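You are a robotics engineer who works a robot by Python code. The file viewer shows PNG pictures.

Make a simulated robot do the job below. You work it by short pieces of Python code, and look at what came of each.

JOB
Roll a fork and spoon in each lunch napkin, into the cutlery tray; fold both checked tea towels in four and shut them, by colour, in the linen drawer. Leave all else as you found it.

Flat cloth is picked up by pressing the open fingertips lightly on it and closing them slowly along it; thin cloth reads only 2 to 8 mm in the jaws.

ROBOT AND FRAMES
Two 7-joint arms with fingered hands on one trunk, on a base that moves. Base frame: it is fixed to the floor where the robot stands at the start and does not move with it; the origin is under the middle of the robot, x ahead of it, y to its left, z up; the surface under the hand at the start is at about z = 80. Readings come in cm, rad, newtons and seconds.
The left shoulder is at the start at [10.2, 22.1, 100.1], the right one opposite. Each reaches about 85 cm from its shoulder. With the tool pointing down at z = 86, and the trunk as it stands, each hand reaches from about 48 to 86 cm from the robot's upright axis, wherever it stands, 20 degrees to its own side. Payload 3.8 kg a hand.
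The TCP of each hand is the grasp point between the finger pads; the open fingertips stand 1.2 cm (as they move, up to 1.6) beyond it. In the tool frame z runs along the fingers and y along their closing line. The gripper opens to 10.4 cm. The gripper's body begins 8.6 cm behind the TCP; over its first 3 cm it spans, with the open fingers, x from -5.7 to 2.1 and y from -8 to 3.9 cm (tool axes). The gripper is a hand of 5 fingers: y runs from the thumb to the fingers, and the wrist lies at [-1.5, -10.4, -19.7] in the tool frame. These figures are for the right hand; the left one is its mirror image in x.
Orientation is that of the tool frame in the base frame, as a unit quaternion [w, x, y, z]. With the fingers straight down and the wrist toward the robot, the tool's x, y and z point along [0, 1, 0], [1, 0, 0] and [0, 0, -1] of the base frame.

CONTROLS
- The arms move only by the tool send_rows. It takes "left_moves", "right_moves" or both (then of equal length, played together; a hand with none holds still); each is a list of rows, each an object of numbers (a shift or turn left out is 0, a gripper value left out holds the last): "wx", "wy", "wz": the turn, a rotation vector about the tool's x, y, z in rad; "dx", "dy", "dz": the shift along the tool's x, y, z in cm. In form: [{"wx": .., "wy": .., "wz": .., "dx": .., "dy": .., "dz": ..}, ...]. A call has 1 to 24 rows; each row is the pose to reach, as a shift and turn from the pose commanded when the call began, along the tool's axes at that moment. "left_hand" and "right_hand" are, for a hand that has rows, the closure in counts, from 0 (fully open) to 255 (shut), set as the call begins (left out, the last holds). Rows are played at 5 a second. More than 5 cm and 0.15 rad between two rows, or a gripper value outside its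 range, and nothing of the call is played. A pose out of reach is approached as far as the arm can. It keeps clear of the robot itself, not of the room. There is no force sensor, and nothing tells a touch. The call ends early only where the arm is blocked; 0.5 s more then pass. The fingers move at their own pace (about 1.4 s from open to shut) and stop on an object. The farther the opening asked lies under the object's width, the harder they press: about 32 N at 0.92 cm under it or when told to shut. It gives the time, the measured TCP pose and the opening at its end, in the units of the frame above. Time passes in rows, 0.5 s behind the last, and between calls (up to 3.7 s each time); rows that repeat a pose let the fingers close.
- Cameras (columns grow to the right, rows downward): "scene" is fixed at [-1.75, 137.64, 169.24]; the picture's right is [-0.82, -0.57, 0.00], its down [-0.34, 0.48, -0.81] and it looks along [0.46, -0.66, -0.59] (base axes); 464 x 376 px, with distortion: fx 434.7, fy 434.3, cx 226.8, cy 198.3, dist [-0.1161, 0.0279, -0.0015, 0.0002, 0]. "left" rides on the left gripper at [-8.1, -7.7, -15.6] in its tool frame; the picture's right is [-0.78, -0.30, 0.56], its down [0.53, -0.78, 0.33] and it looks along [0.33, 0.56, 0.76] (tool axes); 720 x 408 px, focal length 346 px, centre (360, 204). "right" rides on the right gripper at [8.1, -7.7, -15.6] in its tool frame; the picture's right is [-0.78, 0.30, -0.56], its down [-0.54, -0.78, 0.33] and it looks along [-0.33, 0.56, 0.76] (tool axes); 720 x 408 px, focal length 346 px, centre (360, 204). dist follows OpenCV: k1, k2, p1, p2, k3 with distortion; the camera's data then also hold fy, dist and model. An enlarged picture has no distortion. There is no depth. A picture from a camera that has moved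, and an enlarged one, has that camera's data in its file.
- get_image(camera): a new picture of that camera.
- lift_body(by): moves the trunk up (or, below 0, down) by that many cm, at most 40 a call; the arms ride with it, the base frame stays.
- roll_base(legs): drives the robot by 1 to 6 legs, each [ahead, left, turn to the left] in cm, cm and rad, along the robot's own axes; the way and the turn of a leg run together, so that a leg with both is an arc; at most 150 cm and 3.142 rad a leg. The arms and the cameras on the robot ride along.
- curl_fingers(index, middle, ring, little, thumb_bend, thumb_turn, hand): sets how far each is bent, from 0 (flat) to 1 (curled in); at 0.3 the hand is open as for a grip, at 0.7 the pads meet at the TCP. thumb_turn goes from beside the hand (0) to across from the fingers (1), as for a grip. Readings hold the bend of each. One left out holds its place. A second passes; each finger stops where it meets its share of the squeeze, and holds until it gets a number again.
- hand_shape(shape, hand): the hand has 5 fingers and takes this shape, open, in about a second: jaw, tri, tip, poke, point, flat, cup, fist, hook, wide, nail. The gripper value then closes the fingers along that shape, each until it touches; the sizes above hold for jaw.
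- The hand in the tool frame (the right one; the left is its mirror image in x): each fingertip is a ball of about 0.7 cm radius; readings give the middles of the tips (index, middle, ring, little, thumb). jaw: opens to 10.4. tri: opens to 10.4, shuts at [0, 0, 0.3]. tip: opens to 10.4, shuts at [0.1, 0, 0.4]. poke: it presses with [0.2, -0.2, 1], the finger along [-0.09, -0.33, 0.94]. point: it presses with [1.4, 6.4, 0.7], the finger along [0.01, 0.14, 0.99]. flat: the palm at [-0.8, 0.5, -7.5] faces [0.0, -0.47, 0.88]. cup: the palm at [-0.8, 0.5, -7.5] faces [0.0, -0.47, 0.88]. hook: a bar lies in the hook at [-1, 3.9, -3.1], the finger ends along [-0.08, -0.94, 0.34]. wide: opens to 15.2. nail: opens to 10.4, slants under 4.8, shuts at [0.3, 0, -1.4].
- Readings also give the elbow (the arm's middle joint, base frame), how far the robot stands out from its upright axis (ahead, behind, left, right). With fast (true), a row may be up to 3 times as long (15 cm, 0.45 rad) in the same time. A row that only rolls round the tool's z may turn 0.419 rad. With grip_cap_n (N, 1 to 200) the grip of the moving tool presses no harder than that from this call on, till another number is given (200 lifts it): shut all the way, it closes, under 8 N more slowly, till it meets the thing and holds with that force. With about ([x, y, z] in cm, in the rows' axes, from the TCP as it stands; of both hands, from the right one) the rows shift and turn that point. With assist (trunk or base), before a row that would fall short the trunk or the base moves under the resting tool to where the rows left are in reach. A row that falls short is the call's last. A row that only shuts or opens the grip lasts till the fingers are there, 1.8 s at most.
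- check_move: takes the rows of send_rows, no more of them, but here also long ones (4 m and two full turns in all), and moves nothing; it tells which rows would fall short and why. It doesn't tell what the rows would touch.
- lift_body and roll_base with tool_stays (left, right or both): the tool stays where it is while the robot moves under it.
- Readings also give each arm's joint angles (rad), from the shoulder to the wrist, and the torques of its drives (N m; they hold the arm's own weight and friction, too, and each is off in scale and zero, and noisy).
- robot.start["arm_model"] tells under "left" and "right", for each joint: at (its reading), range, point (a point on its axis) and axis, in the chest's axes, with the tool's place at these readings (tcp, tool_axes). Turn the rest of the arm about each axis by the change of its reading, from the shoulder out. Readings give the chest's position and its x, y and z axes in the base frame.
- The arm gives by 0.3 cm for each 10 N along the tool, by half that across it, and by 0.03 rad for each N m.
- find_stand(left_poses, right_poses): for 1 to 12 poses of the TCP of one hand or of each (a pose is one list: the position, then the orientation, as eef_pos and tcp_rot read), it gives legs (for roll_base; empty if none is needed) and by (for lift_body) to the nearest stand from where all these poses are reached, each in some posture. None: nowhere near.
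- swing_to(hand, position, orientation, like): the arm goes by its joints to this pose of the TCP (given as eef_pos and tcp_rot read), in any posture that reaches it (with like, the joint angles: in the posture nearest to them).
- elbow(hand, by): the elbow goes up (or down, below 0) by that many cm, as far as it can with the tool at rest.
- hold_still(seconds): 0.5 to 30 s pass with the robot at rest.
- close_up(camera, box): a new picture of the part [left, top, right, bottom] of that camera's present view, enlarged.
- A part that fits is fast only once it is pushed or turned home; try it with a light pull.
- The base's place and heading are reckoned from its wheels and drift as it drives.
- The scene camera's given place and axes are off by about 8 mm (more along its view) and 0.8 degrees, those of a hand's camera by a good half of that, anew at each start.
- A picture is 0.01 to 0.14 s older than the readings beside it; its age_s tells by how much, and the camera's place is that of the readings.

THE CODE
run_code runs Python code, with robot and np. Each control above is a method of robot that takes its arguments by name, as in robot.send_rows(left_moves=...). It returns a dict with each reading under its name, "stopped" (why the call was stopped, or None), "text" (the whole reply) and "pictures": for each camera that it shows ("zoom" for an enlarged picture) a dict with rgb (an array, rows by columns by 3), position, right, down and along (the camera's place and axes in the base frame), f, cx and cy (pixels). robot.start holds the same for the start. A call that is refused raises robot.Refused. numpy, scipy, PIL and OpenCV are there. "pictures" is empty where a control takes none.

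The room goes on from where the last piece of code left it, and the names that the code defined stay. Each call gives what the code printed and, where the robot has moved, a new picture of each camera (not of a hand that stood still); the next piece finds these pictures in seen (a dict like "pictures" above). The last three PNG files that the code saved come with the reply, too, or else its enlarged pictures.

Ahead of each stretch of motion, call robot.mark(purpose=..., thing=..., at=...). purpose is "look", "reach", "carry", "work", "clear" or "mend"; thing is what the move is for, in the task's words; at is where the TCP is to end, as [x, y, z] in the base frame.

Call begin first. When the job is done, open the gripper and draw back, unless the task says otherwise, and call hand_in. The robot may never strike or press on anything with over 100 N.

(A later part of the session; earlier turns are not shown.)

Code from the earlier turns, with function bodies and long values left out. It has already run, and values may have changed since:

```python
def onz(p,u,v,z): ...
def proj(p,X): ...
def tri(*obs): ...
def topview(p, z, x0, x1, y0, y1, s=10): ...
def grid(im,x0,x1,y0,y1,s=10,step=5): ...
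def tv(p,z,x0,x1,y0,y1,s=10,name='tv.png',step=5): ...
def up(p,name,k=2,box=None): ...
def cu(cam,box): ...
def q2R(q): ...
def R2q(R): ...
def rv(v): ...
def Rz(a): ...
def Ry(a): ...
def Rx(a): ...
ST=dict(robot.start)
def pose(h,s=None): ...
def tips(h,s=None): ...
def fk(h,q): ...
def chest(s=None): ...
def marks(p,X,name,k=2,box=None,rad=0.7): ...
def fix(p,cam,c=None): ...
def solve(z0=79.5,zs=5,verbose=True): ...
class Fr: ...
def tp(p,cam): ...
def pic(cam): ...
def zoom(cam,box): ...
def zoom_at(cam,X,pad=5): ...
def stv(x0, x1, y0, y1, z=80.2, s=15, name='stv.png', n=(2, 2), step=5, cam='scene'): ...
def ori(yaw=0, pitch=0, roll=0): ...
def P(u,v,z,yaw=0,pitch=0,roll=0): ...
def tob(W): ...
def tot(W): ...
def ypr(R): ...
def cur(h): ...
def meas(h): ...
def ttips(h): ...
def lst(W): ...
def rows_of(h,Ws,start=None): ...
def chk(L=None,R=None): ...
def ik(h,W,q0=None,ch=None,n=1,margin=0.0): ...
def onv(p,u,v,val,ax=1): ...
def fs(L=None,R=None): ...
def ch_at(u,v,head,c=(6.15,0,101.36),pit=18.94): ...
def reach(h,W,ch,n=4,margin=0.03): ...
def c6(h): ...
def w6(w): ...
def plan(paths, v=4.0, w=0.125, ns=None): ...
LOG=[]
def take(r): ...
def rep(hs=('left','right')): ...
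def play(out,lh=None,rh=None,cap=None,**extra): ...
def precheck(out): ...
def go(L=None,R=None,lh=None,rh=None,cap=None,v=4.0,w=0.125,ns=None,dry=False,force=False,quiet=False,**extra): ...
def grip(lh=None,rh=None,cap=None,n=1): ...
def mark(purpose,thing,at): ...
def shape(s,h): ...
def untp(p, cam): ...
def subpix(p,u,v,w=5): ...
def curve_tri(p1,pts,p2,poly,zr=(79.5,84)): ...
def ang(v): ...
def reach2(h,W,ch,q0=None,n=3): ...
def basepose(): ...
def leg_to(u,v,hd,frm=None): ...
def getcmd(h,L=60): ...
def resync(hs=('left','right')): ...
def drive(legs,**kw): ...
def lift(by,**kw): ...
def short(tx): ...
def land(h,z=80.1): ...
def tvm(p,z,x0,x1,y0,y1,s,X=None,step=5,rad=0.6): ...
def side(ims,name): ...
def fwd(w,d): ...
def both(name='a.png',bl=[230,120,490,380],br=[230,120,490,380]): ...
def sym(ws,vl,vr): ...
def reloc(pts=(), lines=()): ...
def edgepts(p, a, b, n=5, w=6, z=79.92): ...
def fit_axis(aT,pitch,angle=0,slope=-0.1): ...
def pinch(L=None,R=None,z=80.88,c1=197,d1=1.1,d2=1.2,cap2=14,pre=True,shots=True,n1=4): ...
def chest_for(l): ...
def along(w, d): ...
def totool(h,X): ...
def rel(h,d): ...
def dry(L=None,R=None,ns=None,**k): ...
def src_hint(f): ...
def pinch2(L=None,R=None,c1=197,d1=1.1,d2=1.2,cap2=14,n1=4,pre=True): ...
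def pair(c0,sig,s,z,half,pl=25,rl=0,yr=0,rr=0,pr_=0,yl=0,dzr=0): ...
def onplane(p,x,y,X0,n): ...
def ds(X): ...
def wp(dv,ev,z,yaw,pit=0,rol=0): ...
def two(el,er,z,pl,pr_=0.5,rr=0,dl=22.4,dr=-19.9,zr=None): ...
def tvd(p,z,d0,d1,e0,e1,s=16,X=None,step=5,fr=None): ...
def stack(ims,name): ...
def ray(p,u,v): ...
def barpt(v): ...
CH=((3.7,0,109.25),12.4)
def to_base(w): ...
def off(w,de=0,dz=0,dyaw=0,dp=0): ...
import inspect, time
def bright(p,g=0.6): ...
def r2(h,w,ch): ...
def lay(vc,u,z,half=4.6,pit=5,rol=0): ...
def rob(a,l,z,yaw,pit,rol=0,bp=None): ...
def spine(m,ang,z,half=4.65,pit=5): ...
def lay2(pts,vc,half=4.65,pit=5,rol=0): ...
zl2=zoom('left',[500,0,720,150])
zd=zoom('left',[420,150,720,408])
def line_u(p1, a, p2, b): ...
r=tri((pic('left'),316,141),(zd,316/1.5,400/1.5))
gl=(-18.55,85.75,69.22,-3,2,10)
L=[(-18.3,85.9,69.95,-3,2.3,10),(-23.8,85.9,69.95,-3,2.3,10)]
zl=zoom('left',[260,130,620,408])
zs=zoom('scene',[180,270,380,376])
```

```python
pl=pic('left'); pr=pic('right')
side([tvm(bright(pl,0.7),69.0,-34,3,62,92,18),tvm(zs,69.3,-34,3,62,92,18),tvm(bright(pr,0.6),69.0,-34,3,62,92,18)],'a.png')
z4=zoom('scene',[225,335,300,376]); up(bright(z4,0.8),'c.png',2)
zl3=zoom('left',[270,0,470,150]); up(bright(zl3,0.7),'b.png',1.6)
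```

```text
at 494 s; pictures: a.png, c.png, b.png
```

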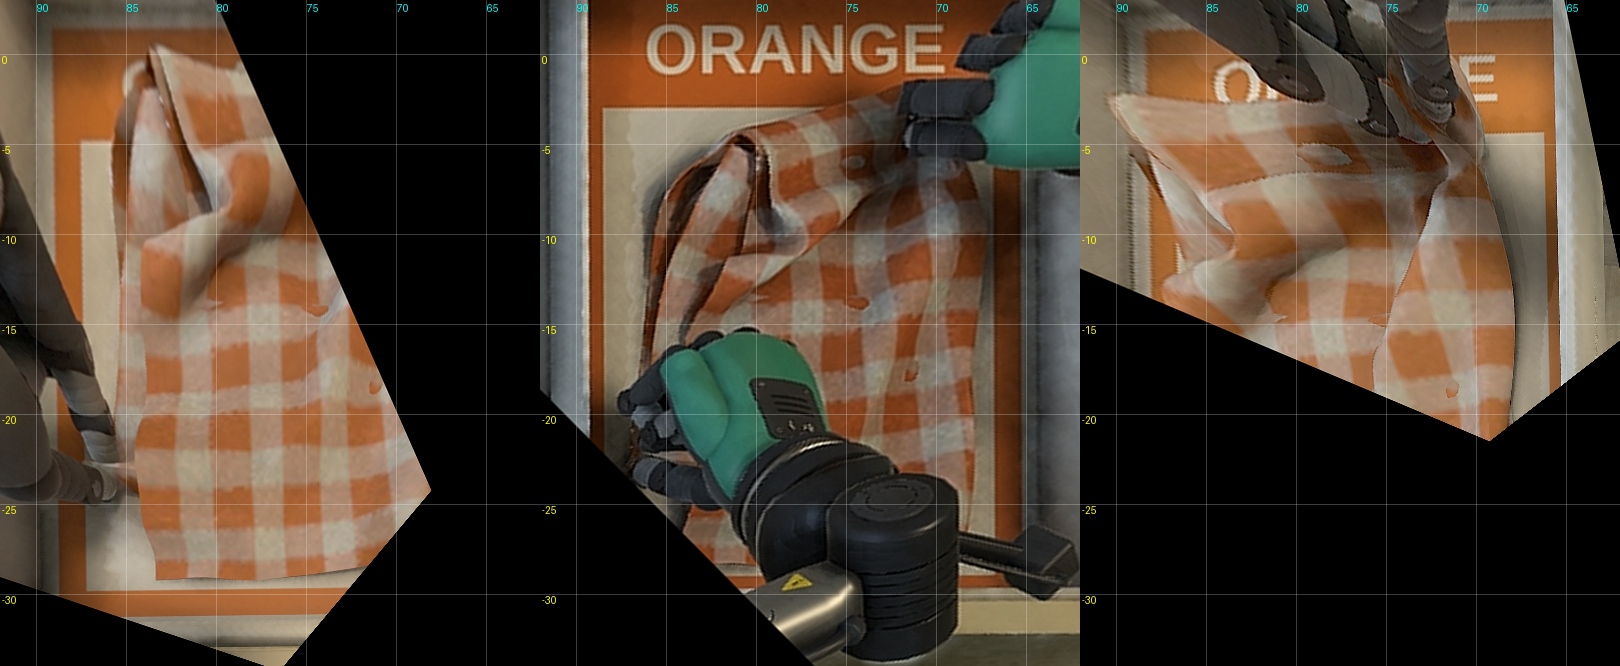

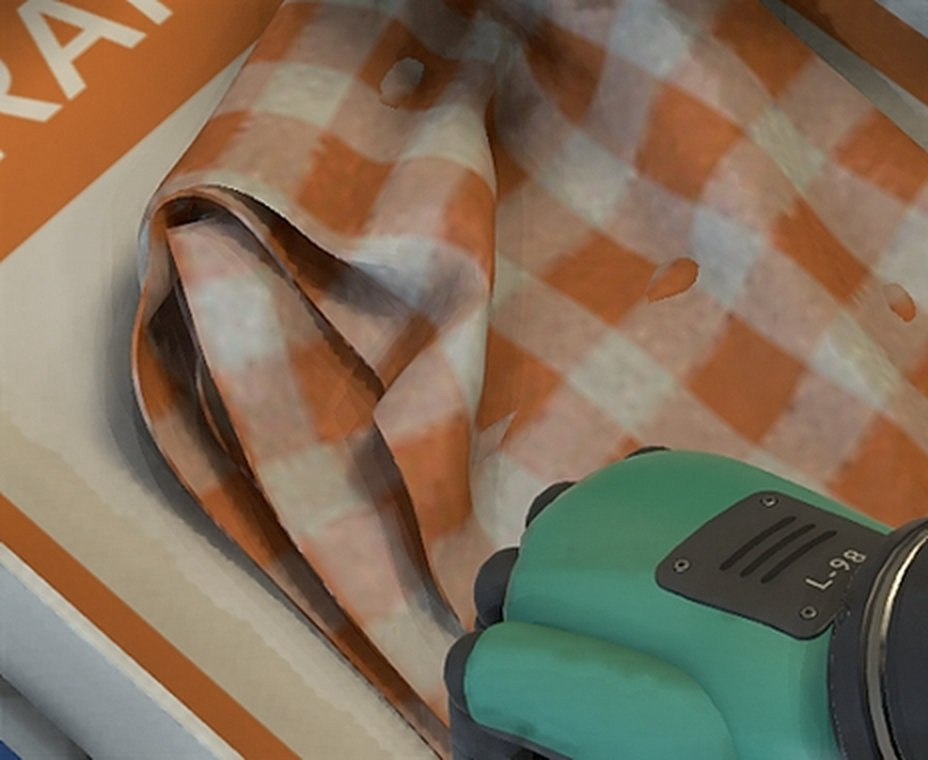

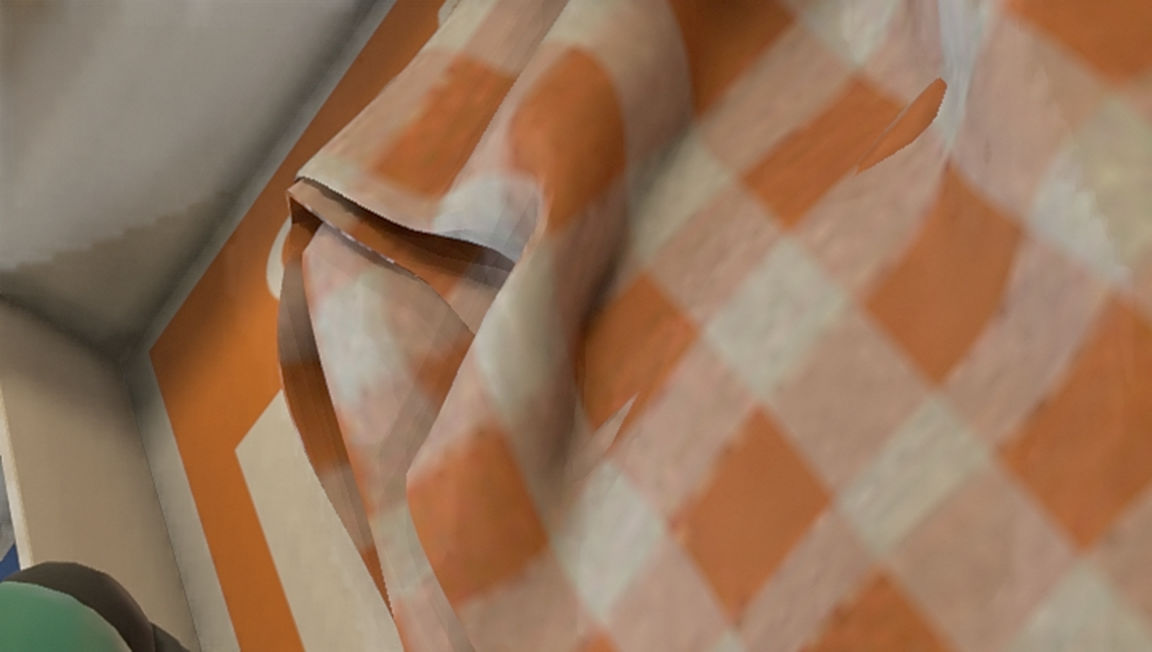

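```python
L=[(-24.7,85.9,69.9,-3,2.3,10),(-24.7,86.2,71.5,-3,2.3,10),(-22,86,77,-10,8,6),(-19,85,80,-12,15,2)]
R_=[(-5.5,70.6,71.3,90,3,-30),(-6.0,70.6,73.2,90,3,-30),(-10,69.5,79,88,3,-24),(-14,66,86,80,3,-15)]
s=dry(L=L,R=R_,ns=[4,2,3,3]); print(s)
if 'every row' in s:
    mark('clear','orange tea towel',L[-1][:3])
    go(L=L,R=R_,lh=185,rh=185,ns=[4,2,3,3])
    zs=zoom('scene',[190,290,350,376]); up(bright(zs,0.8),'c.png',2)
    pl=pic('left'); pr=pic('right')
    side([tvm(bright(pl,0.7),69.0,-34,3,62,92,18),tvm(zs,69.3,-34,3,62,92,18),tvm(bright(pr,0.6),69.0,-34,3,62,92,18)],'a.png')
```

```text
12 rows every row is in reach
left at [-19.13  84.99  80.11] [-12.1  14.9   1.9] err [-0.13 -0.01  0.11] w 2.93 tipz [80.25 84.58 85.35 86.06 79.18] elbow [-51. 116.  90.]
right at [-14.14  65.91  86.04] [ 80.1   2.9 -15.1] err [-0.14 -0.09  0.04] w 2.92 tipz [85.56 85.95 92.02 92.91 85.59] elbow [-42.  32. 107.]
at 500 s; pictures: scene, right, left, c.png, a.png
```

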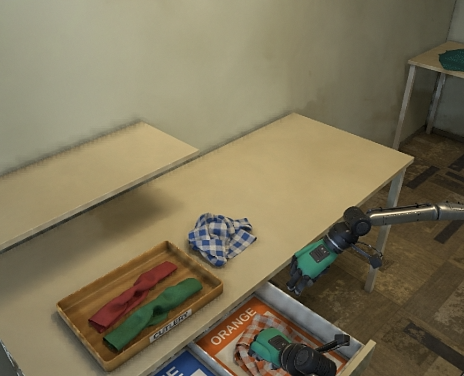

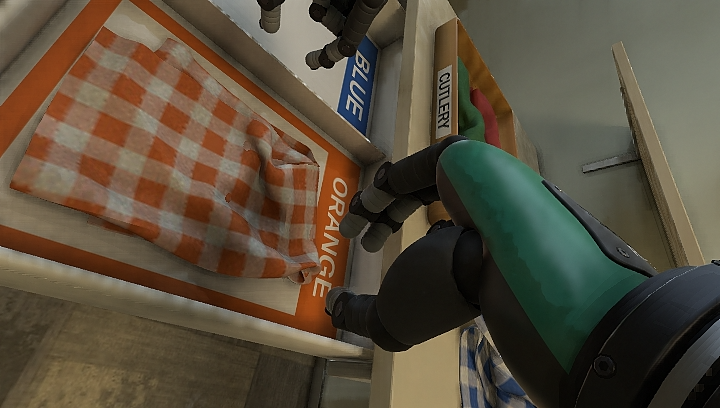

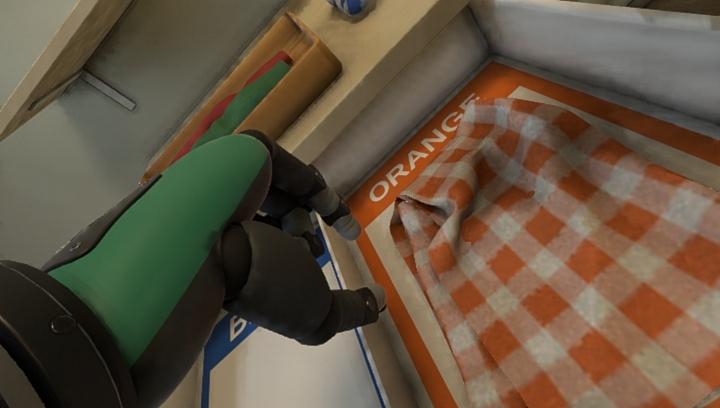

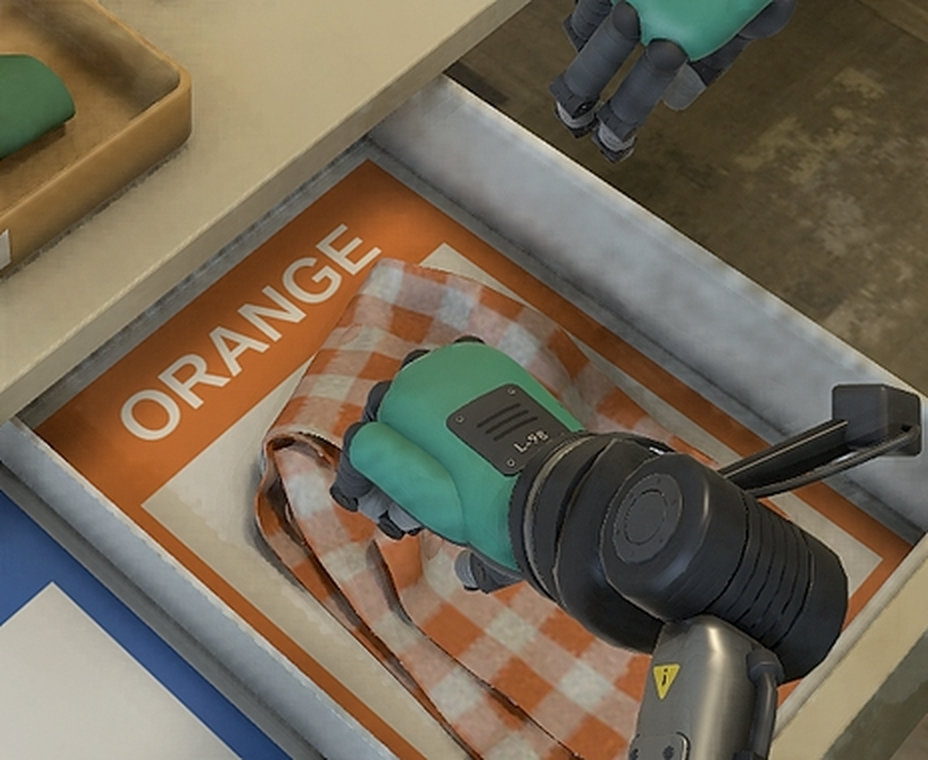

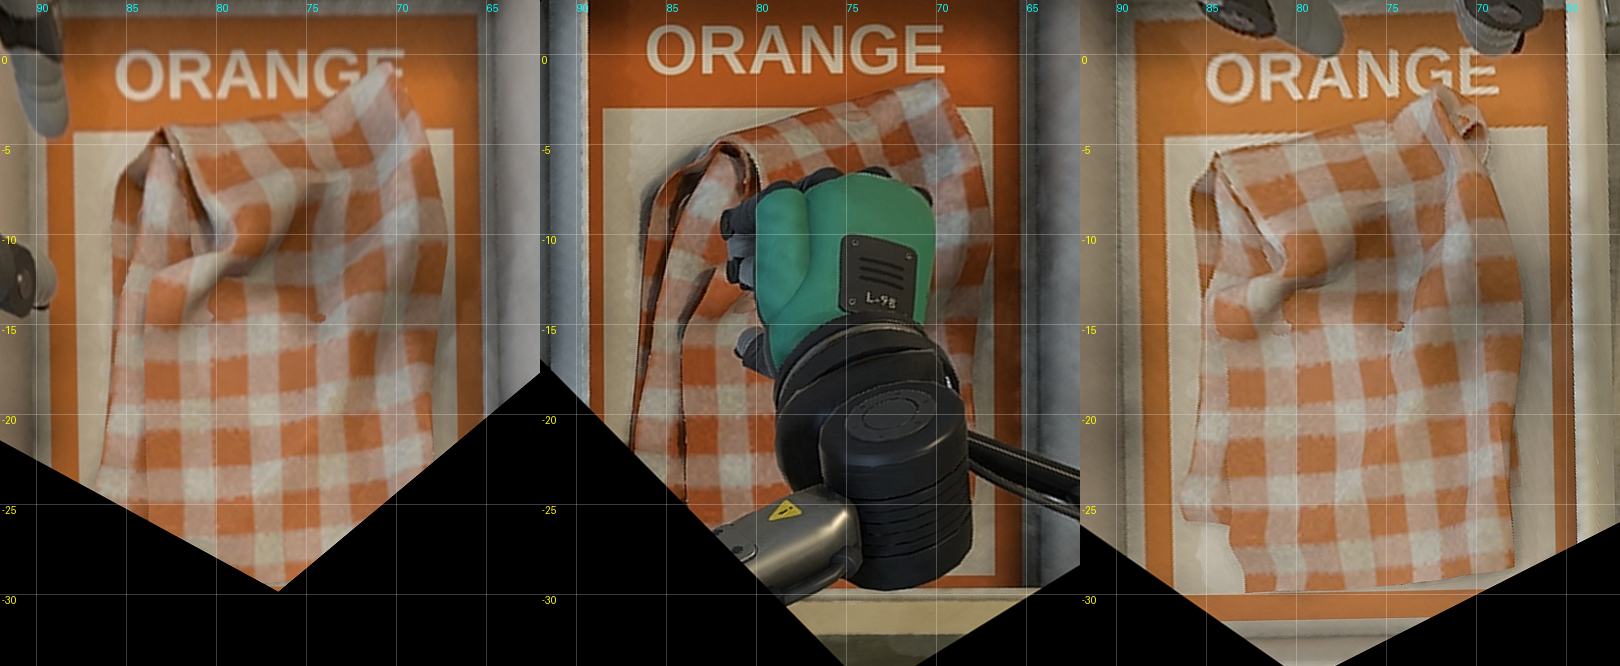

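```python
zl=zoom('left',[370,70,600,270]); zr=zoom('right',[170,100,360,300])
up(bright(zl,0.7),'b.png',1.5); up(bright(zr,0.6),'c.png',1.5)
for a,b in (((399,197),(318,165)),((476,99),(320,265))):
    print(tri((pl,*a),(pr,*b)))
```

```text
(array([-7.56, 82.31, 71.63]), [0.03, 0.03])
(array([-4.52, 71.05, 71.8 ]), [0.15, 0.15])
at 500 s; pictures: b.png, c.png
```

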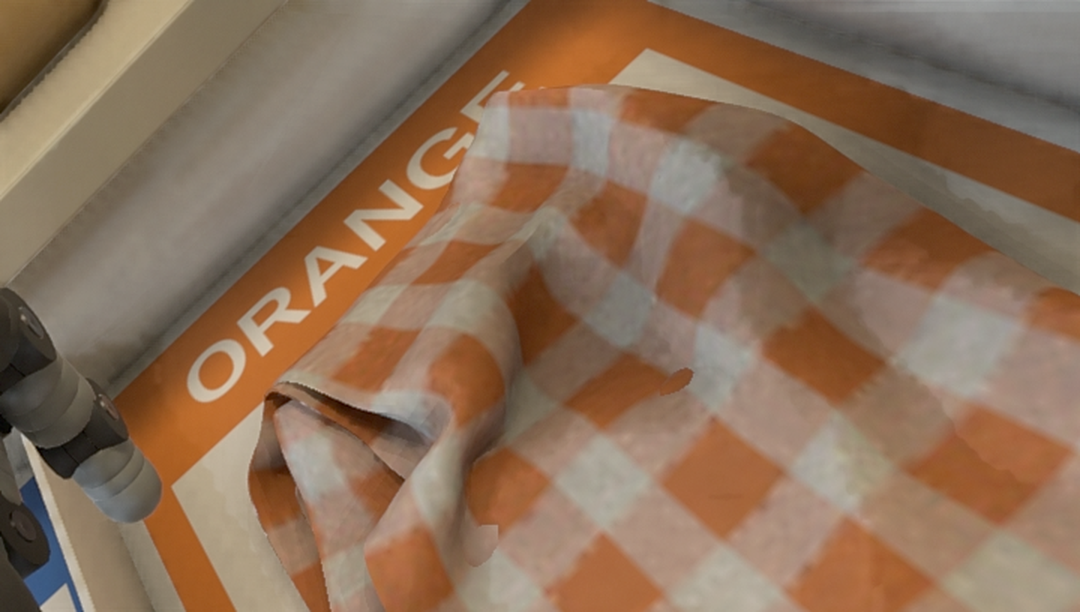

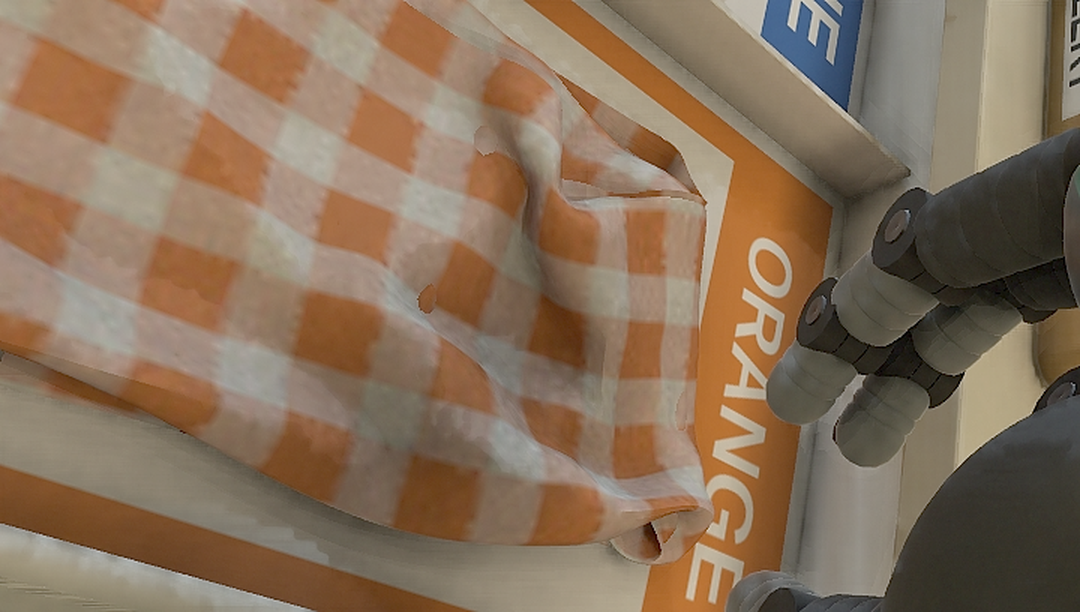

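```python
mark('work','orange tea towel',[-15,81,72])
shape('flat','left')
print(ST['left_fingertips']); print(ttips('left'))
def tcp_for(h,idx,X,yaw,pit,rol):
    W=P(0,0,0,yaw,pit,rol); Rm=W[1] if isinstance(W,tuple) else W[:3,:3]
    if hasattr(Rm,'as_matrix'): Rm=Rm.as_matrix()
    t=np.array(ST[h+'_fingertips'])
    p=np.array(X)-Rm@t[idx]
    return (p[0],p[1],p[2],yaw,pit,rol), p+t@Rm.T
for pit in (0,8):
    print(tcp_for('left',1,(-10.5,78.5,70.6),-8,pit,0))
```

```text
[[-1.09, 9.49, -2.3], [1.1, 10.09, -1.26], [3.33, 9.15, -1.79], [5.52, 6.7, -2.74], [-4.43, 5.52, -4.66]]
[[-10.98  82.04  84.7 ]
 [ -9.7   84.04  83.92]
 [-10.28  86.42  84.26]
 [-12.4   89.08  84.62]
 [-16.01  79.62  85.87]]
((np.float64(-20.644895224658516), np.float64(78.81496171307133), np.float64(69.33999999999999), -8, 0, 0), array([[-11.4 ,  76.41,  71.64],
       [-10.5 ,  78.5 ,  70.6 ],
       [-11.12,  80.84,  71.13],
       [-13.24,  83.35,  72.08],
       [-15.8 ,  73.66,  74.  ]]))
((np.float64(-20.37400413290018), np.float64(78.77689045292217), np.float64(67.94800564469855), -8, 8, 0), array([[-11.54,  76.43,  71.55],
       [-10.5 ,  78.5 ,  70.6 ],
       [-11.18,  80.85,  70.99],
       [-13.41,  83.37,  71.59],
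       [-16.22,  73.72,  73.33]]))
at 501 s; pictures: scene, left
```

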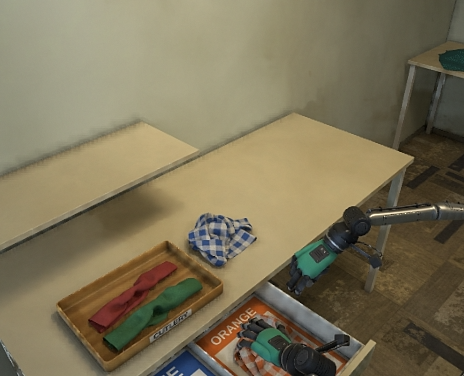

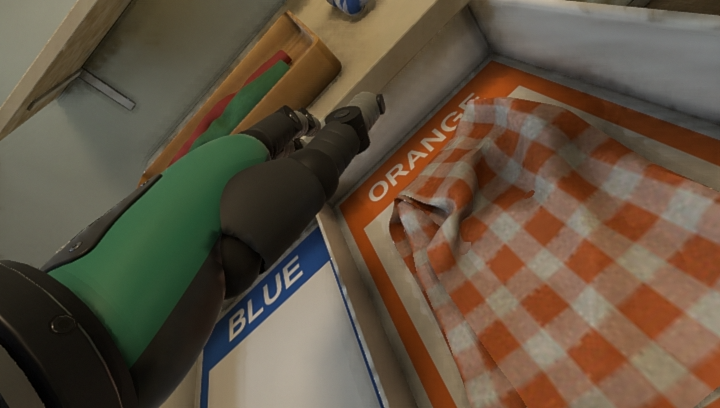

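```python
f=lambda X:tcp_for('left',1,X,-6,4,3)[0]
L=[f((-12.5,80.5,76)),f((-11.6,79.3,72.0)),f((-10.3,79.2,70.6)),f((-4.8,79.8,70.5)),f((-5.2,79.8,73.5)),f((-9,82,78))]
s=dry(L=L,ns=[3,2,2,6,2,2]); print(s)
if 'every row' in s:
    go(L=L,ns=[3,2,2,6,2,2])
    pl=pic('left'); pr=pic('right')
    side([tvm(bright(pl,0.7),69.0,-34,3,62,92,20),tvm(bright(pr,0.6),69.0,-34,3,62,92,20)],'a.png')
```

```text
17 rows every row is in reach
left at [-19.31  82.    75.83] [-6.2  4.2  3. ] err [-0.29 -0.01 -0.15] w 9.65 tipz [78.99 78.61 79.09 80.35 80.72] elbow [-48. 111.  88.]
at 505 s; pictures: scene, left, a.png
```

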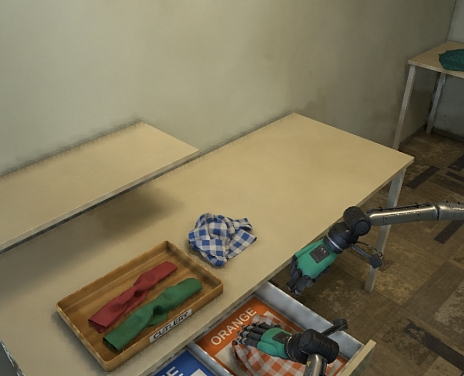

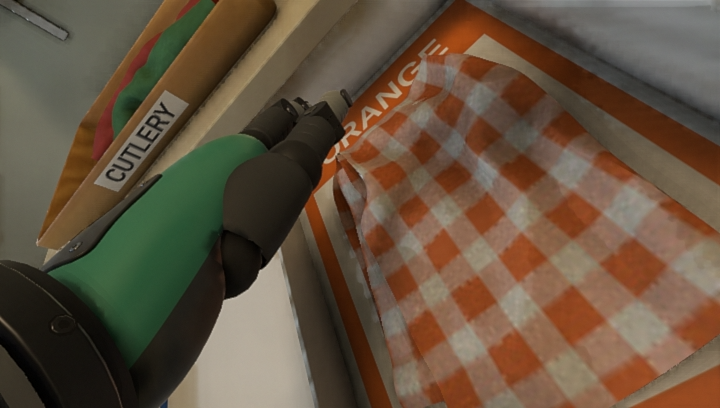

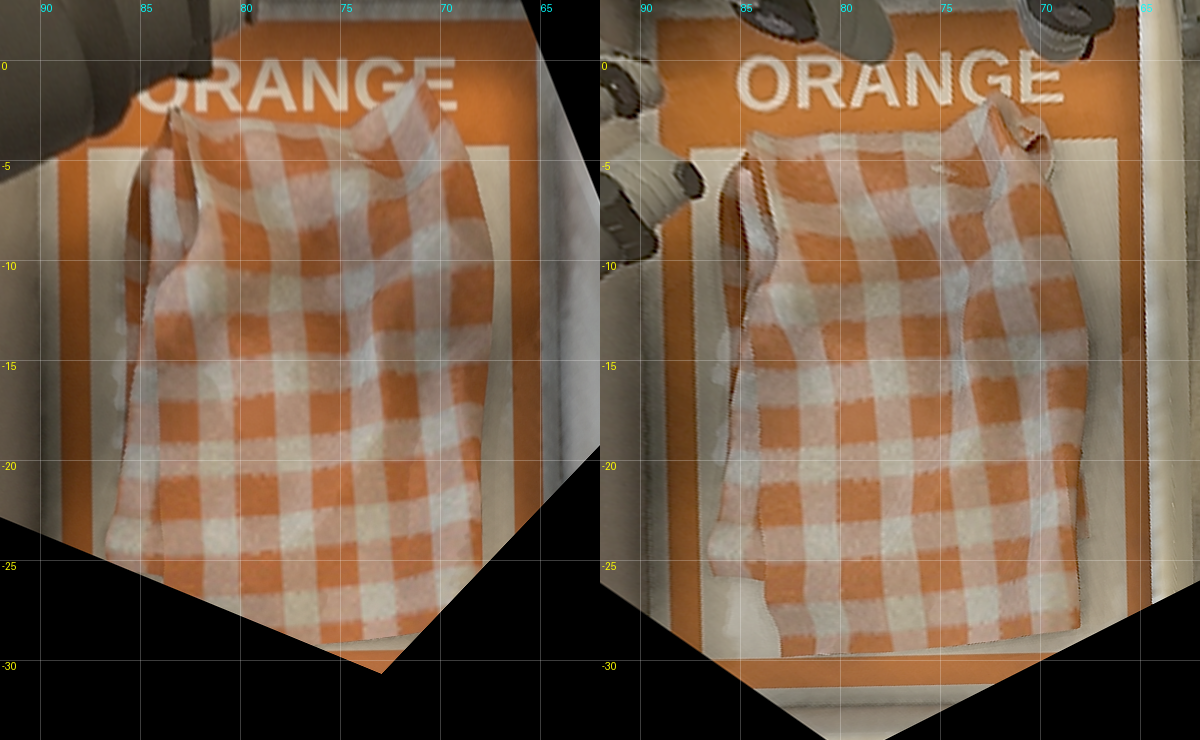

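```python
f=lambda X:tcp_for('left',1,X,-3,4,3)[0]
L=[f((-9.2,77.2,73.5)),f((-8.6,76.2,70.15)),f((-4.4,76.4,70.15)),f((-4.8,76.6,73.5)),f((-9,81,79))]
s=dry(L=L,ns=[3,3,5,2,3]); print(s)
if 'every row' in s:
    go(L=L,ns=[3,3,5,2,3])
    pl=pic('left'); pr=pic('right')
    side([tvm(bright(pl,0.7),69.0,-34,3,62,92,20),tvm(bright(pr,0.6),69.0,-34,3,62,92,20)],'a.png')
```

```text
16 rows every row is in reach
left at [-19.74  80.51  76.15] [-3.1  4.   3. ] err [-0.11 -0.02 -0.12] w 9.65 tipz [79.27 78.88 79.36 80.64 81.01] elbow [-47. 110.  88.]
at 508 s; pictures: scene, left, a.png
```

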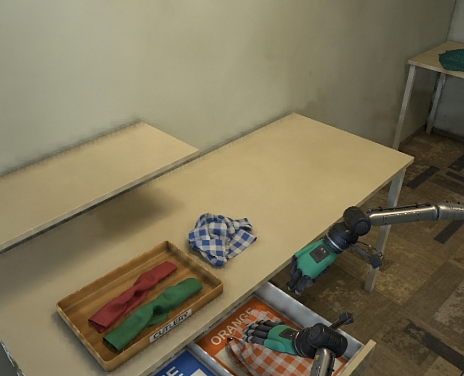

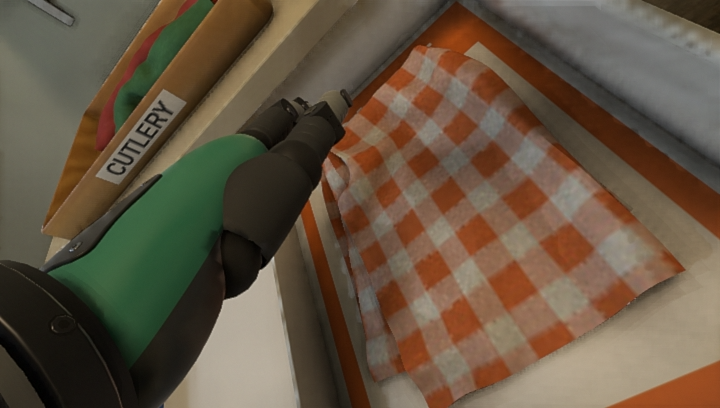

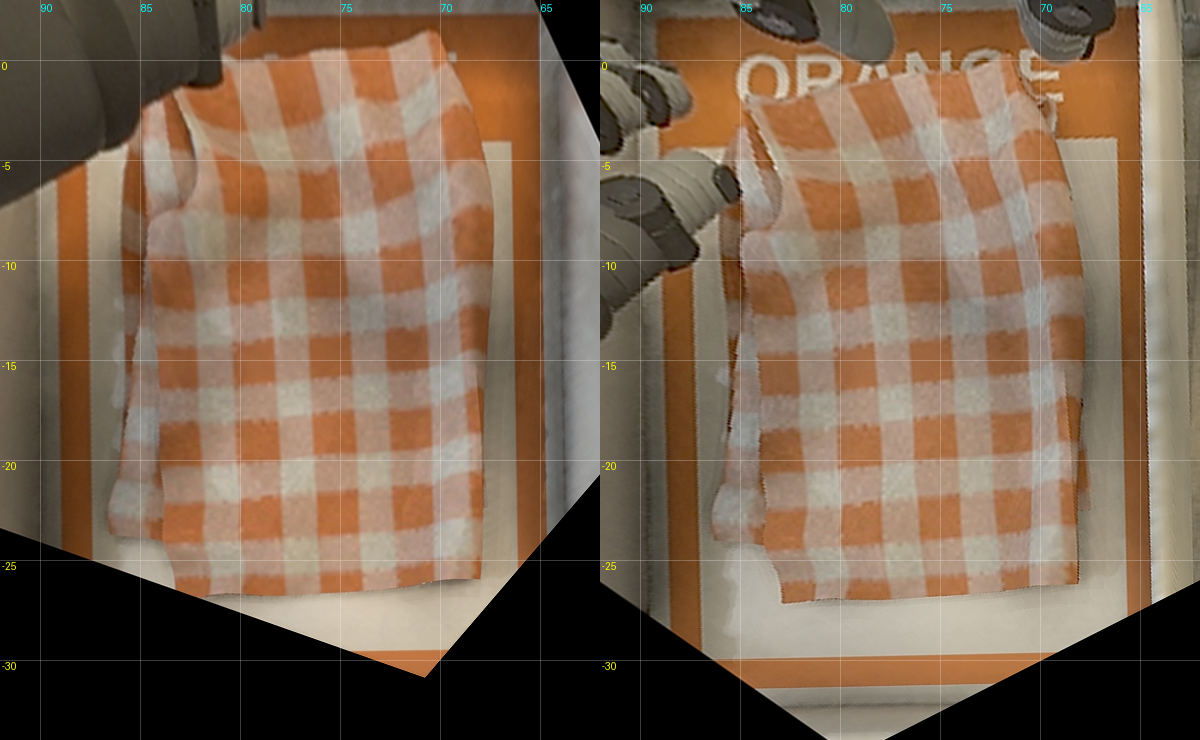

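```python
print(type(LOG),len(LOG))
try:
    print(LOG[-1])
except Exception as ex: print(ex)
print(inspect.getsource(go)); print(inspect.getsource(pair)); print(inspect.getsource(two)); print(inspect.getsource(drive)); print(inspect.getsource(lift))
zs=zoom('scene',[180,200,270,275]); up(bright(zs,0.9),'c.png',2)
tvm(zs,80.5,2,36,40,80,24).save('a.png')
```

```text
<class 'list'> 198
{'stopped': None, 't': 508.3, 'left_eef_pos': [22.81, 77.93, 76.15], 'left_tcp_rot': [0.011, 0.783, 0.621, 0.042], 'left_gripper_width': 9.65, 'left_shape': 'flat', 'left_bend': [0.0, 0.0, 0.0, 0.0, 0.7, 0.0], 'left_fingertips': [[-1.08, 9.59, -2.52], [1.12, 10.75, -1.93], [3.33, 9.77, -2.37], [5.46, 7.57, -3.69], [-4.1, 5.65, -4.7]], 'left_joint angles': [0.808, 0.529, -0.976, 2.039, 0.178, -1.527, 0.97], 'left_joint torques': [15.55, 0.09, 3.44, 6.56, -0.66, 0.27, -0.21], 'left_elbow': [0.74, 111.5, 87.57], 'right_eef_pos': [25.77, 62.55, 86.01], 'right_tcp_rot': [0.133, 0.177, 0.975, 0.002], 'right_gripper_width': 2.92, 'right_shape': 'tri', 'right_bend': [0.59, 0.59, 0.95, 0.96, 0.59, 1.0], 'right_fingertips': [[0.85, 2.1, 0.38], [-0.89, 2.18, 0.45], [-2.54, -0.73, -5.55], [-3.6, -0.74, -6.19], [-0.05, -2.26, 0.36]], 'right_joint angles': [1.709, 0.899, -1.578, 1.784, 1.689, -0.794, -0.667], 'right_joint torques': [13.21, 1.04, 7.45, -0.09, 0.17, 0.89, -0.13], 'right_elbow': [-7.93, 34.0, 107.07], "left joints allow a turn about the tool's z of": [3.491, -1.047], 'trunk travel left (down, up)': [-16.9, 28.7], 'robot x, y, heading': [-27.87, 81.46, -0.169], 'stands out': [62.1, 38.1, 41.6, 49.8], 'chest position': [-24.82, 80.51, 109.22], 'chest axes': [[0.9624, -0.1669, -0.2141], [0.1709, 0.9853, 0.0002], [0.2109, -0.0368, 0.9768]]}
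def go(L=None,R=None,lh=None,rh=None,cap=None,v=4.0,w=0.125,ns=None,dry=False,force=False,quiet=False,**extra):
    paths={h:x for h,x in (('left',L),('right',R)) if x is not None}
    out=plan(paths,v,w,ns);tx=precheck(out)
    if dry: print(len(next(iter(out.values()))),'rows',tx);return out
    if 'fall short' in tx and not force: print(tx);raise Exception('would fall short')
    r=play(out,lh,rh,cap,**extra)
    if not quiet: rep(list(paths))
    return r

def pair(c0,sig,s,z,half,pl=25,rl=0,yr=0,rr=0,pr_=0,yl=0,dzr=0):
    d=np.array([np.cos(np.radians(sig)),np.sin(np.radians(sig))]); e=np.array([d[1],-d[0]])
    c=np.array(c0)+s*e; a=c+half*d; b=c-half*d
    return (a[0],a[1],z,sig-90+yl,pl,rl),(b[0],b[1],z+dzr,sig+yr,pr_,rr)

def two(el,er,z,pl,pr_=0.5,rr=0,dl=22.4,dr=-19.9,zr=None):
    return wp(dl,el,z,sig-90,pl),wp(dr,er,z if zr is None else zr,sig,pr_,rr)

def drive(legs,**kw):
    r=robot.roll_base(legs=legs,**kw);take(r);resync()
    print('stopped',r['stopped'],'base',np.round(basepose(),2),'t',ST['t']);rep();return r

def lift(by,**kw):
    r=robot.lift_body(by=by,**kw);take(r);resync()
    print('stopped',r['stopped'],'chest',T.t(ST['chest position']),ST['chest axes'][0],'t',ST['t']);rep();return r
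at 508 s; pictures: c.png, a.png
```

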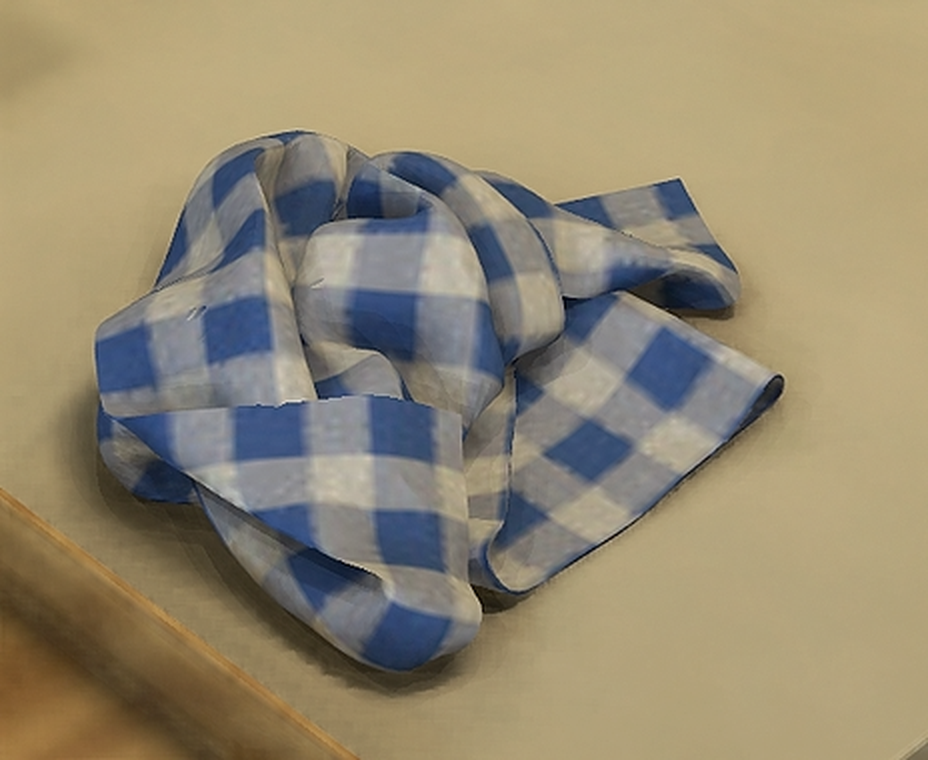

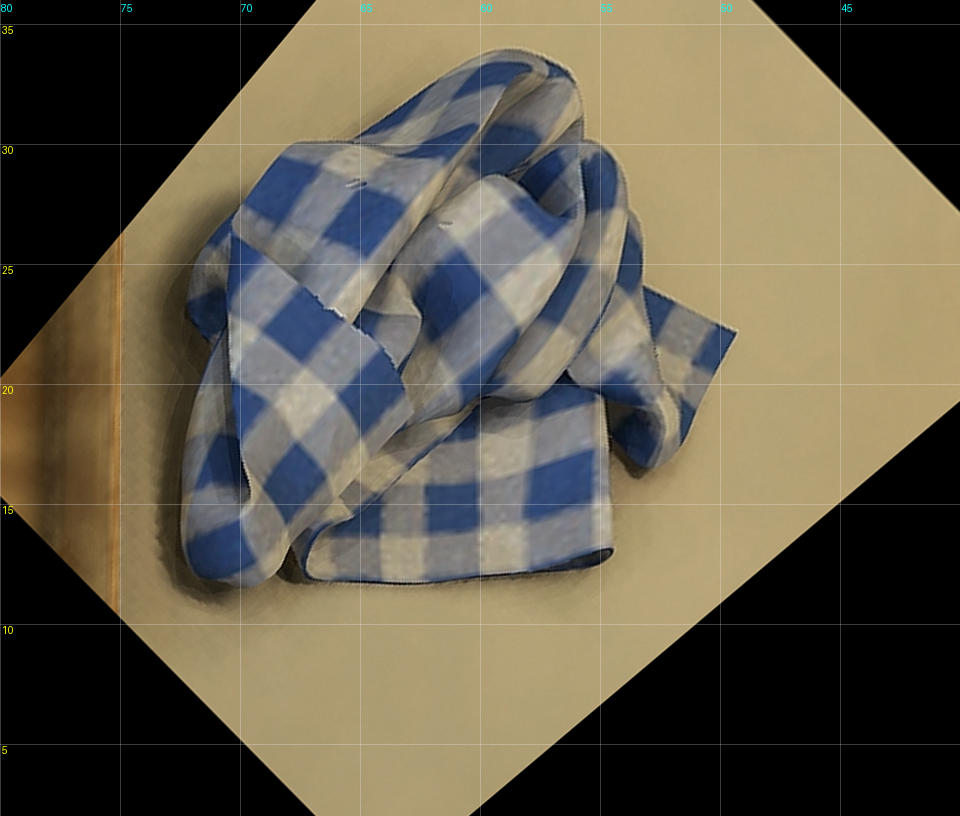

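```python
_ST=dict(ST)
import copy
def logpose(r,h):
    keep=dict(ST)
    ST.update(r)
    p,Rm=meas(h); o=np.r_[p,ypr(Rm)]; b=basepose()
    ST.clear(); ST.update(keep)
    return o,b
last=None
for i,r in enumerate(LOG):
    if r.get('t',0)<300 or r['t']>430: continue
    try:
        l,b=logpose(r,'left'); rr,_=logpose(r,'right')
    except Exception as ex:
        continue
    print(i,round(r['t']),'L',np.round(l).astype(int).tolist(),r['left_gripper_width'],'R',np.round(rr).astype(int).tolist(),r['right_gripper_width'],'B',np.round(b).astype(int).tolist(),round(r['chest position'][2]))
```

```text
128 303 L [14, 34, 104, 0, 0, -85] 5.96 R [18, 4, 146, 0, 65, 0] 0.27 B [-36, 27, 0] 109
129 307 L [17, 23, 101, 6, 0, -112] 5.96 R [13, 2, 152, 52, 72, 0] 0.27 B [-36, 27, 0] 109
130 311 L [19, 8, 105, 18, 0, -112] 5.33 R [13, 2, 152, 52, 72, 0] 0.27 B [-36, 27, 0] 109
131 313 L [19, 8, 106, 18, 0, -112] 0.02 R [13, 2, 152, 52, 72, 0] 0.27 B [-36, 27, 0] 109
132 320 L [16, 26, 141, 0, 47, 10] 0.02 R [14, 1, 107, 0, 10, 55] 0.27 B [-36, 27, 0] 109
133 325 L [16, 26, 141, 0, 47, 10] 0.02 R [11, -7, 102, -20, 0, 85] 5.63 B [-36, 27, 0] 109
134 335 L [12, 30, 140, 50, 30, -10] 0.02 R [10, 0, 104, 10, 0, 60] 5.63 B [-36, 27, 0] 109
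135 340 L [12, 30, 140, 50, 30, -10] 0.02 R [10, 22, 86, 64, 0, 76] 5.24 B [-36, 27, 0] 109
136 344 L [12, 30, 140, 50, 30, -10] 0.02 R [10, 22, 86, 64, 0, 76] 0.0 B [-36, 27, 0] 109
137 349 L [14, 36, 118, 0, 30, 10] 0.02 R [14, -16, 118, 0, 10, 10] 0.0 B [-36, 27, 0] 109
138 357 L [36, 36, 90, 0, 25, 0] 0.02 R [36, -17, 88, 0, 20, 0] 0.0 B [-36, 27, 0] 109
139 361 L [36, 36, 90, 0, 25, 0] 0.02 R [16, 2, 84, 54, 1, 0] 4.36 B [-36, 27, 0] 109
140 362 L [36, 36, 90, 0, 25, 0] 0.02 R [16, 2, 81, 54, 1, 0] 4.45 B [-36, 27, 0] 109
141 363 L [36, 36, 90, 0, 25, 0] 0.02 R [17, 3, 81, 54, 1, 0] 2.24 B [-36, 27, 0] 109
142 364 L [36, 36, 90, 0, 25, 0] 0.02 R [17, 3, 81, 54, 1, 0] 0.98 B [-36, 27, 0] 109
143 367 L [28, 31, 120, -32, 30, 0] 0.02 R [7, -3, 120, 58, 15, 0] 0.37 B [-36, 27, 0] 109
144 373 L [47, 22, 97, -32, 40, 0] 0.02 R [24, -13, 97, 58, 5, 0] 0.37 B [-36, 27, 0] 109
145 377 L [31, 31, 86, -26, 25, 0] 0.02 R [13, -7, 86, 63, 0, -8] 0.39 B [-36, 27, 0] 109
146 381 L [31, 31, 85, -26, 25, 0] 0.02 R [13, -7, 85, 64, 1, -8] 0.39 B [-36, 27, 0] 109
147 382 L [29, 32, 82, -26, 22, 0] 0.02 R [11, -6, 82, 64, 0, -5] 0.39 B [-36, 27, 0] 109
148 385 L [22, 34, 89, -26, 18, 0] 2.65 R [10, -7, 89, 64, 2, 0] 4.28 B [-36, 27, 0] 109
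149 390 L [-9, 87, 78, 0, 45, 20] 4.21 R [10, -7, 89, 64, 2, 0] 4.28 B [-36, 27, 0] 109
150 392 L [-3, 90, 72, 0, 45, 12] 3.37 R [10, -7, 89, 64, 2, 0] 4.28 B [-36, 27, 0] 109
151 394 L [-4, 90, 71, 0, 45, 11] 0.06 R [11, -7, 89, 64, 2, 0] 4.28 B [-36, 27, 0] 109
152 395 L [-7, 90, 71, 0, 45, 12] 0.02 R [11, -7, 89, 64, 2, 0] 4.28 B [-36, 27, 0] 109
153 398 L [-27, 90, 71, 1, 46, 11] 0.01 R [10, -7, 89, 64, 2, 0] 4.28 B [-36, 27, 0] 109
154 399 L [-30, 90, 71, 1, 45, 12] 0.01 R [10, -7, 89, 64, 2, 0] 4.28 B [-36, 27, 0] 109
155 400 L [-32, 90, 71, 1, 45, 12] 0.01 R [10, -7, 89, 64, 2, 0] 4.28 B [-36, 27, 0] 109
156 401 L [-34, 90, 71, 1, 45, 12] 0.01 R [10, -7, 89, 64, 2, 0] 4.28 B [-36, 27, 0] 109
157 402 L [-36, 90, 71, 1, 45, 12] 0.01 R [10, -7, 89, 64, 2, 0] 4.28 B [-36, 27, 0] 109
158 403 L [-37, 90, 71, 0, 45, 12] 0.01 R [10, -7, 89, 64, 2, 0] 4.28 B [-36, 27, 0] 109
159 405 L [-38, 90, 71, 0, 45, 12] 4.27 R [10, -7, 89, 64, 2, 0] 4.28 B [-36, 27, 0] 109
160 406 L [-39, 90, 73, 0, 38, 15] 4.29 R [10, -7, 89, 64, 2, 0] 4.28 B [-36, 27, 0] 109
161 406 L [-39, 90, 73, 0, 38, 15] 4.23 R [10, -7, 89, 64, 2, 0] 4.28 B [-36, 27, 0] 109
162 408 L [-61, 76, 73, 25, 38, 15] 4.23 R [25, 9, 89, 89, 2, 0] 4.28 B [-32, 19, 25] 109
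163 413 L [-20, 90, 97, 20, 22, 10] 4.91 R [34, 5, 88, 153, 0, 0] 4.37 B [-32, 19, 25] 109
164 419 L [17, 13, 96, -26, 2, 0] 4.91 R [34, 5, 88, 153, 0, 0] 4.37 B [-32, 19, 25] 109
165 420 L [20, 12, 83, -26, 2, 0] 4.91 R [32, 6, 83, 148, 2, 0] 4.37 B [-32, 19, 25] 109
166 422 L [19, 12, 81, -26, 2, 0] 4.89 R [32, 7, 81, 148, 2, 0] 4.42 B [-32, 19, 25] 109
167 423 L [20, 12, 81, -26, 2, 0] 2.18 R [31, 7, 81, 148, 2, 0] 2.34 B [-32, 19, 25] 109
168 424 L [20, 12, 81, -26, 3, 0] 1.13 R [31, 7, 81, 148, 2, 0] 1.16 B [-32, 19, 25] 109
169 426 L [20, 12, 84, -26, 2, 0] 0.63 R [31, 7, 84, 146, 1, 0] 0.76 B [-32, 19, 25] 109
170 427 L [20, 12, 90, -26, 10, 0] 0.6 R [31, 7, 90, 140, 0, 0] 0.67 B [-32, 19, 25] 109
at 508 s; pictures: none, as the robot has not moved
```

```python
KL=[(21.5,51,80.85,68,0.5,0),(14,25,141,50,30,-10),(36,48,90,0,25,0),(47,34,97,-32,40,0),(29,44,82,-26,22,0),(11,7,81,-20,2,0)]
KR=[(12,17,86,64,0,76),(36,-5,88,0,20,0),(16,14,81,54,1,0),(7,9,120,58,15,0),(11,6,82,64,0,-5),(22,0,81,100,2,0)]
t0=time.time()
for bp in [(-36,17,0),(-37,12,0),(-35,12,8)]:
    ch=ch_at(*bp,*CH)
    print(bp,[round(r2('left',w,ch),1) for w in KL],[round(r2('right',w,ch),1) for w in KR])
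print(time.time()-t0)
```

```text
(-36, 17, 0) [0.0, 6.3, 0.0, 0.0, 0.0, 0.0] [0.0, 0.0, 0.0, 0.0, 0.0, 0.0]
(-37, 12, 0) [0.0, 4.1, 0.0, 0.0, 0.0, 0.0] [0.0, 0.0, 0.0, 0.0, 0.0, 0.0]
(-35, 12, 8) [0.0, 0.0, 0.0, 0.0, 0.0, 0.0] [0.0, 0.0, 0.0, 0.0, 0.0, 0.0]
28.0528302192688
at 508 s; pictures: none, as the robot has not moved
```

```python
BP=(-36,14,4)
def to_rob(w,bp):
    u,v,hd=bp; h=np.radians(hd); du,dv=w[0]-u,w[1]-v
    return (du*np.cos(h)+dv*np.sin(h), -du*np.sin(h)+dv*np.cos(h), w[2], w[3]-hd, w[4], w[5])
lh_=to_rob((17,46,99,60,8,0),BP); rh_=to_rob((10,-8,99,35,0,45),BP)
print(np.round(lh_,1),np.round(rh_,1))
L=[(-19,85,88,5,6,2),rob(*lh_)]; R_=[(-17,62,92,68,2,0),rob(*rh_)]
s=dry(L=L,R=R_,ns=[3,8]); print(s)
if 'every row' in s:
    mark('reach','blue tea towel',[21.5,51,81])
    go(L=L,R=R_,ns=[3,8],rh=125)
    shape('tri','left')
    l1=leg_to(-64,24,2); l2=leg_to(*BP,frm=(-64,24,2)); print(l1,l2)
    drive([l1,l2])
```

```text
[55.1 28.2 99.  56.   8.   0. ] [ 44.4 -25.2  99.   31.    0.   45. ]
12 rows every row is in reach
left at [-15.35 103.42  98.98] [56.4  7.9 -0. ] err [ 0.02 -0.31 -0.02] w 9.65 tipz [102.8  102.37 102.67 103.67 104.42] elbow [-44. 119. 110.]
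right at [-25.7   50.11  99.24] [31.5  0.2 45.2] err [-0.   -0.16  0.24] w 5.17 tipz [ 99.59  98.39 101.35 101.05  98.97] elbow [-59.  23. 109.]
[5.156453983222775, -51.19765786581237, 0.027090675882416832] [27.439660489243668, -11.452283541003071, 0.03490658503988659]
stopped None base [-35.4   13.13   5.03] t 517.8
left at [17.2  46.48 98.92] [60.8  7.9  0. ] err [-0.2   0.01 -0.09] w 9.64 tipz [ 99.43  99.31 104.31 104.91  97.91] elbow [-12.  59. 110.]
right at [11.12 -7.64 99.25] [36.   0.2 45.1] err [-0.06 -0.11  0.04] w 5.17 tipz [ 99.6   98.4  101.37 101.07  98.98] elbow [-19. -37. 109.]
at 518 s; pictures: scene, right, left
```

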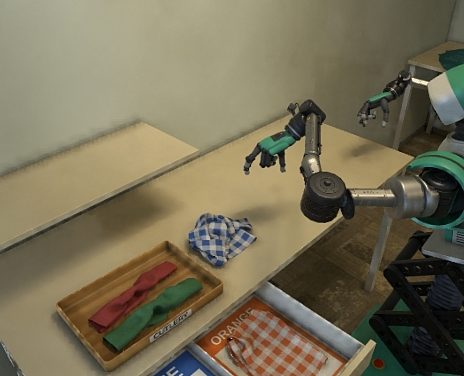

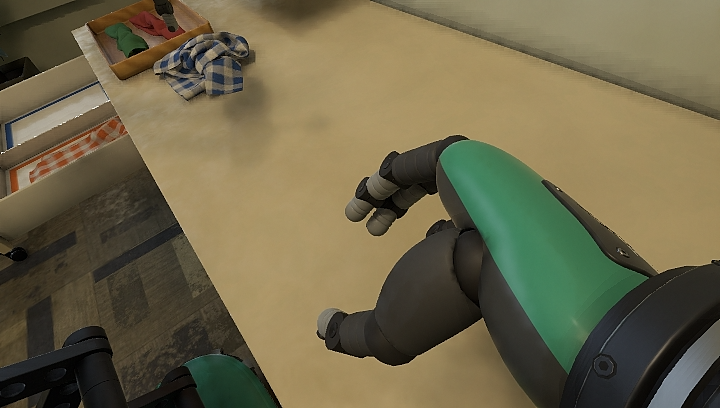

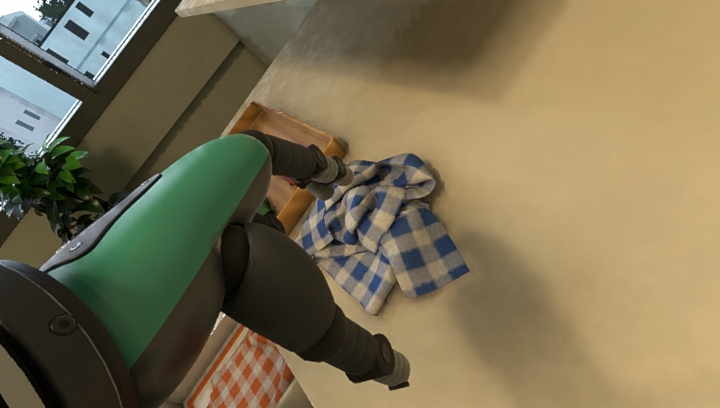

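```python
zl=zoom('left',[290,140,500,330]); up(bright(zl,0.8),'b.png',2)
pl=pic('left')
tvm(zl,80.15,5,32,42,66,36,step=2).save('a.png')
zs=zoom('scene',[190,290,350,376]); up(bright(zs,0.9),'c.png',2)
```

```text
at 521 s; pictures: b.png, a.png, c.png
```

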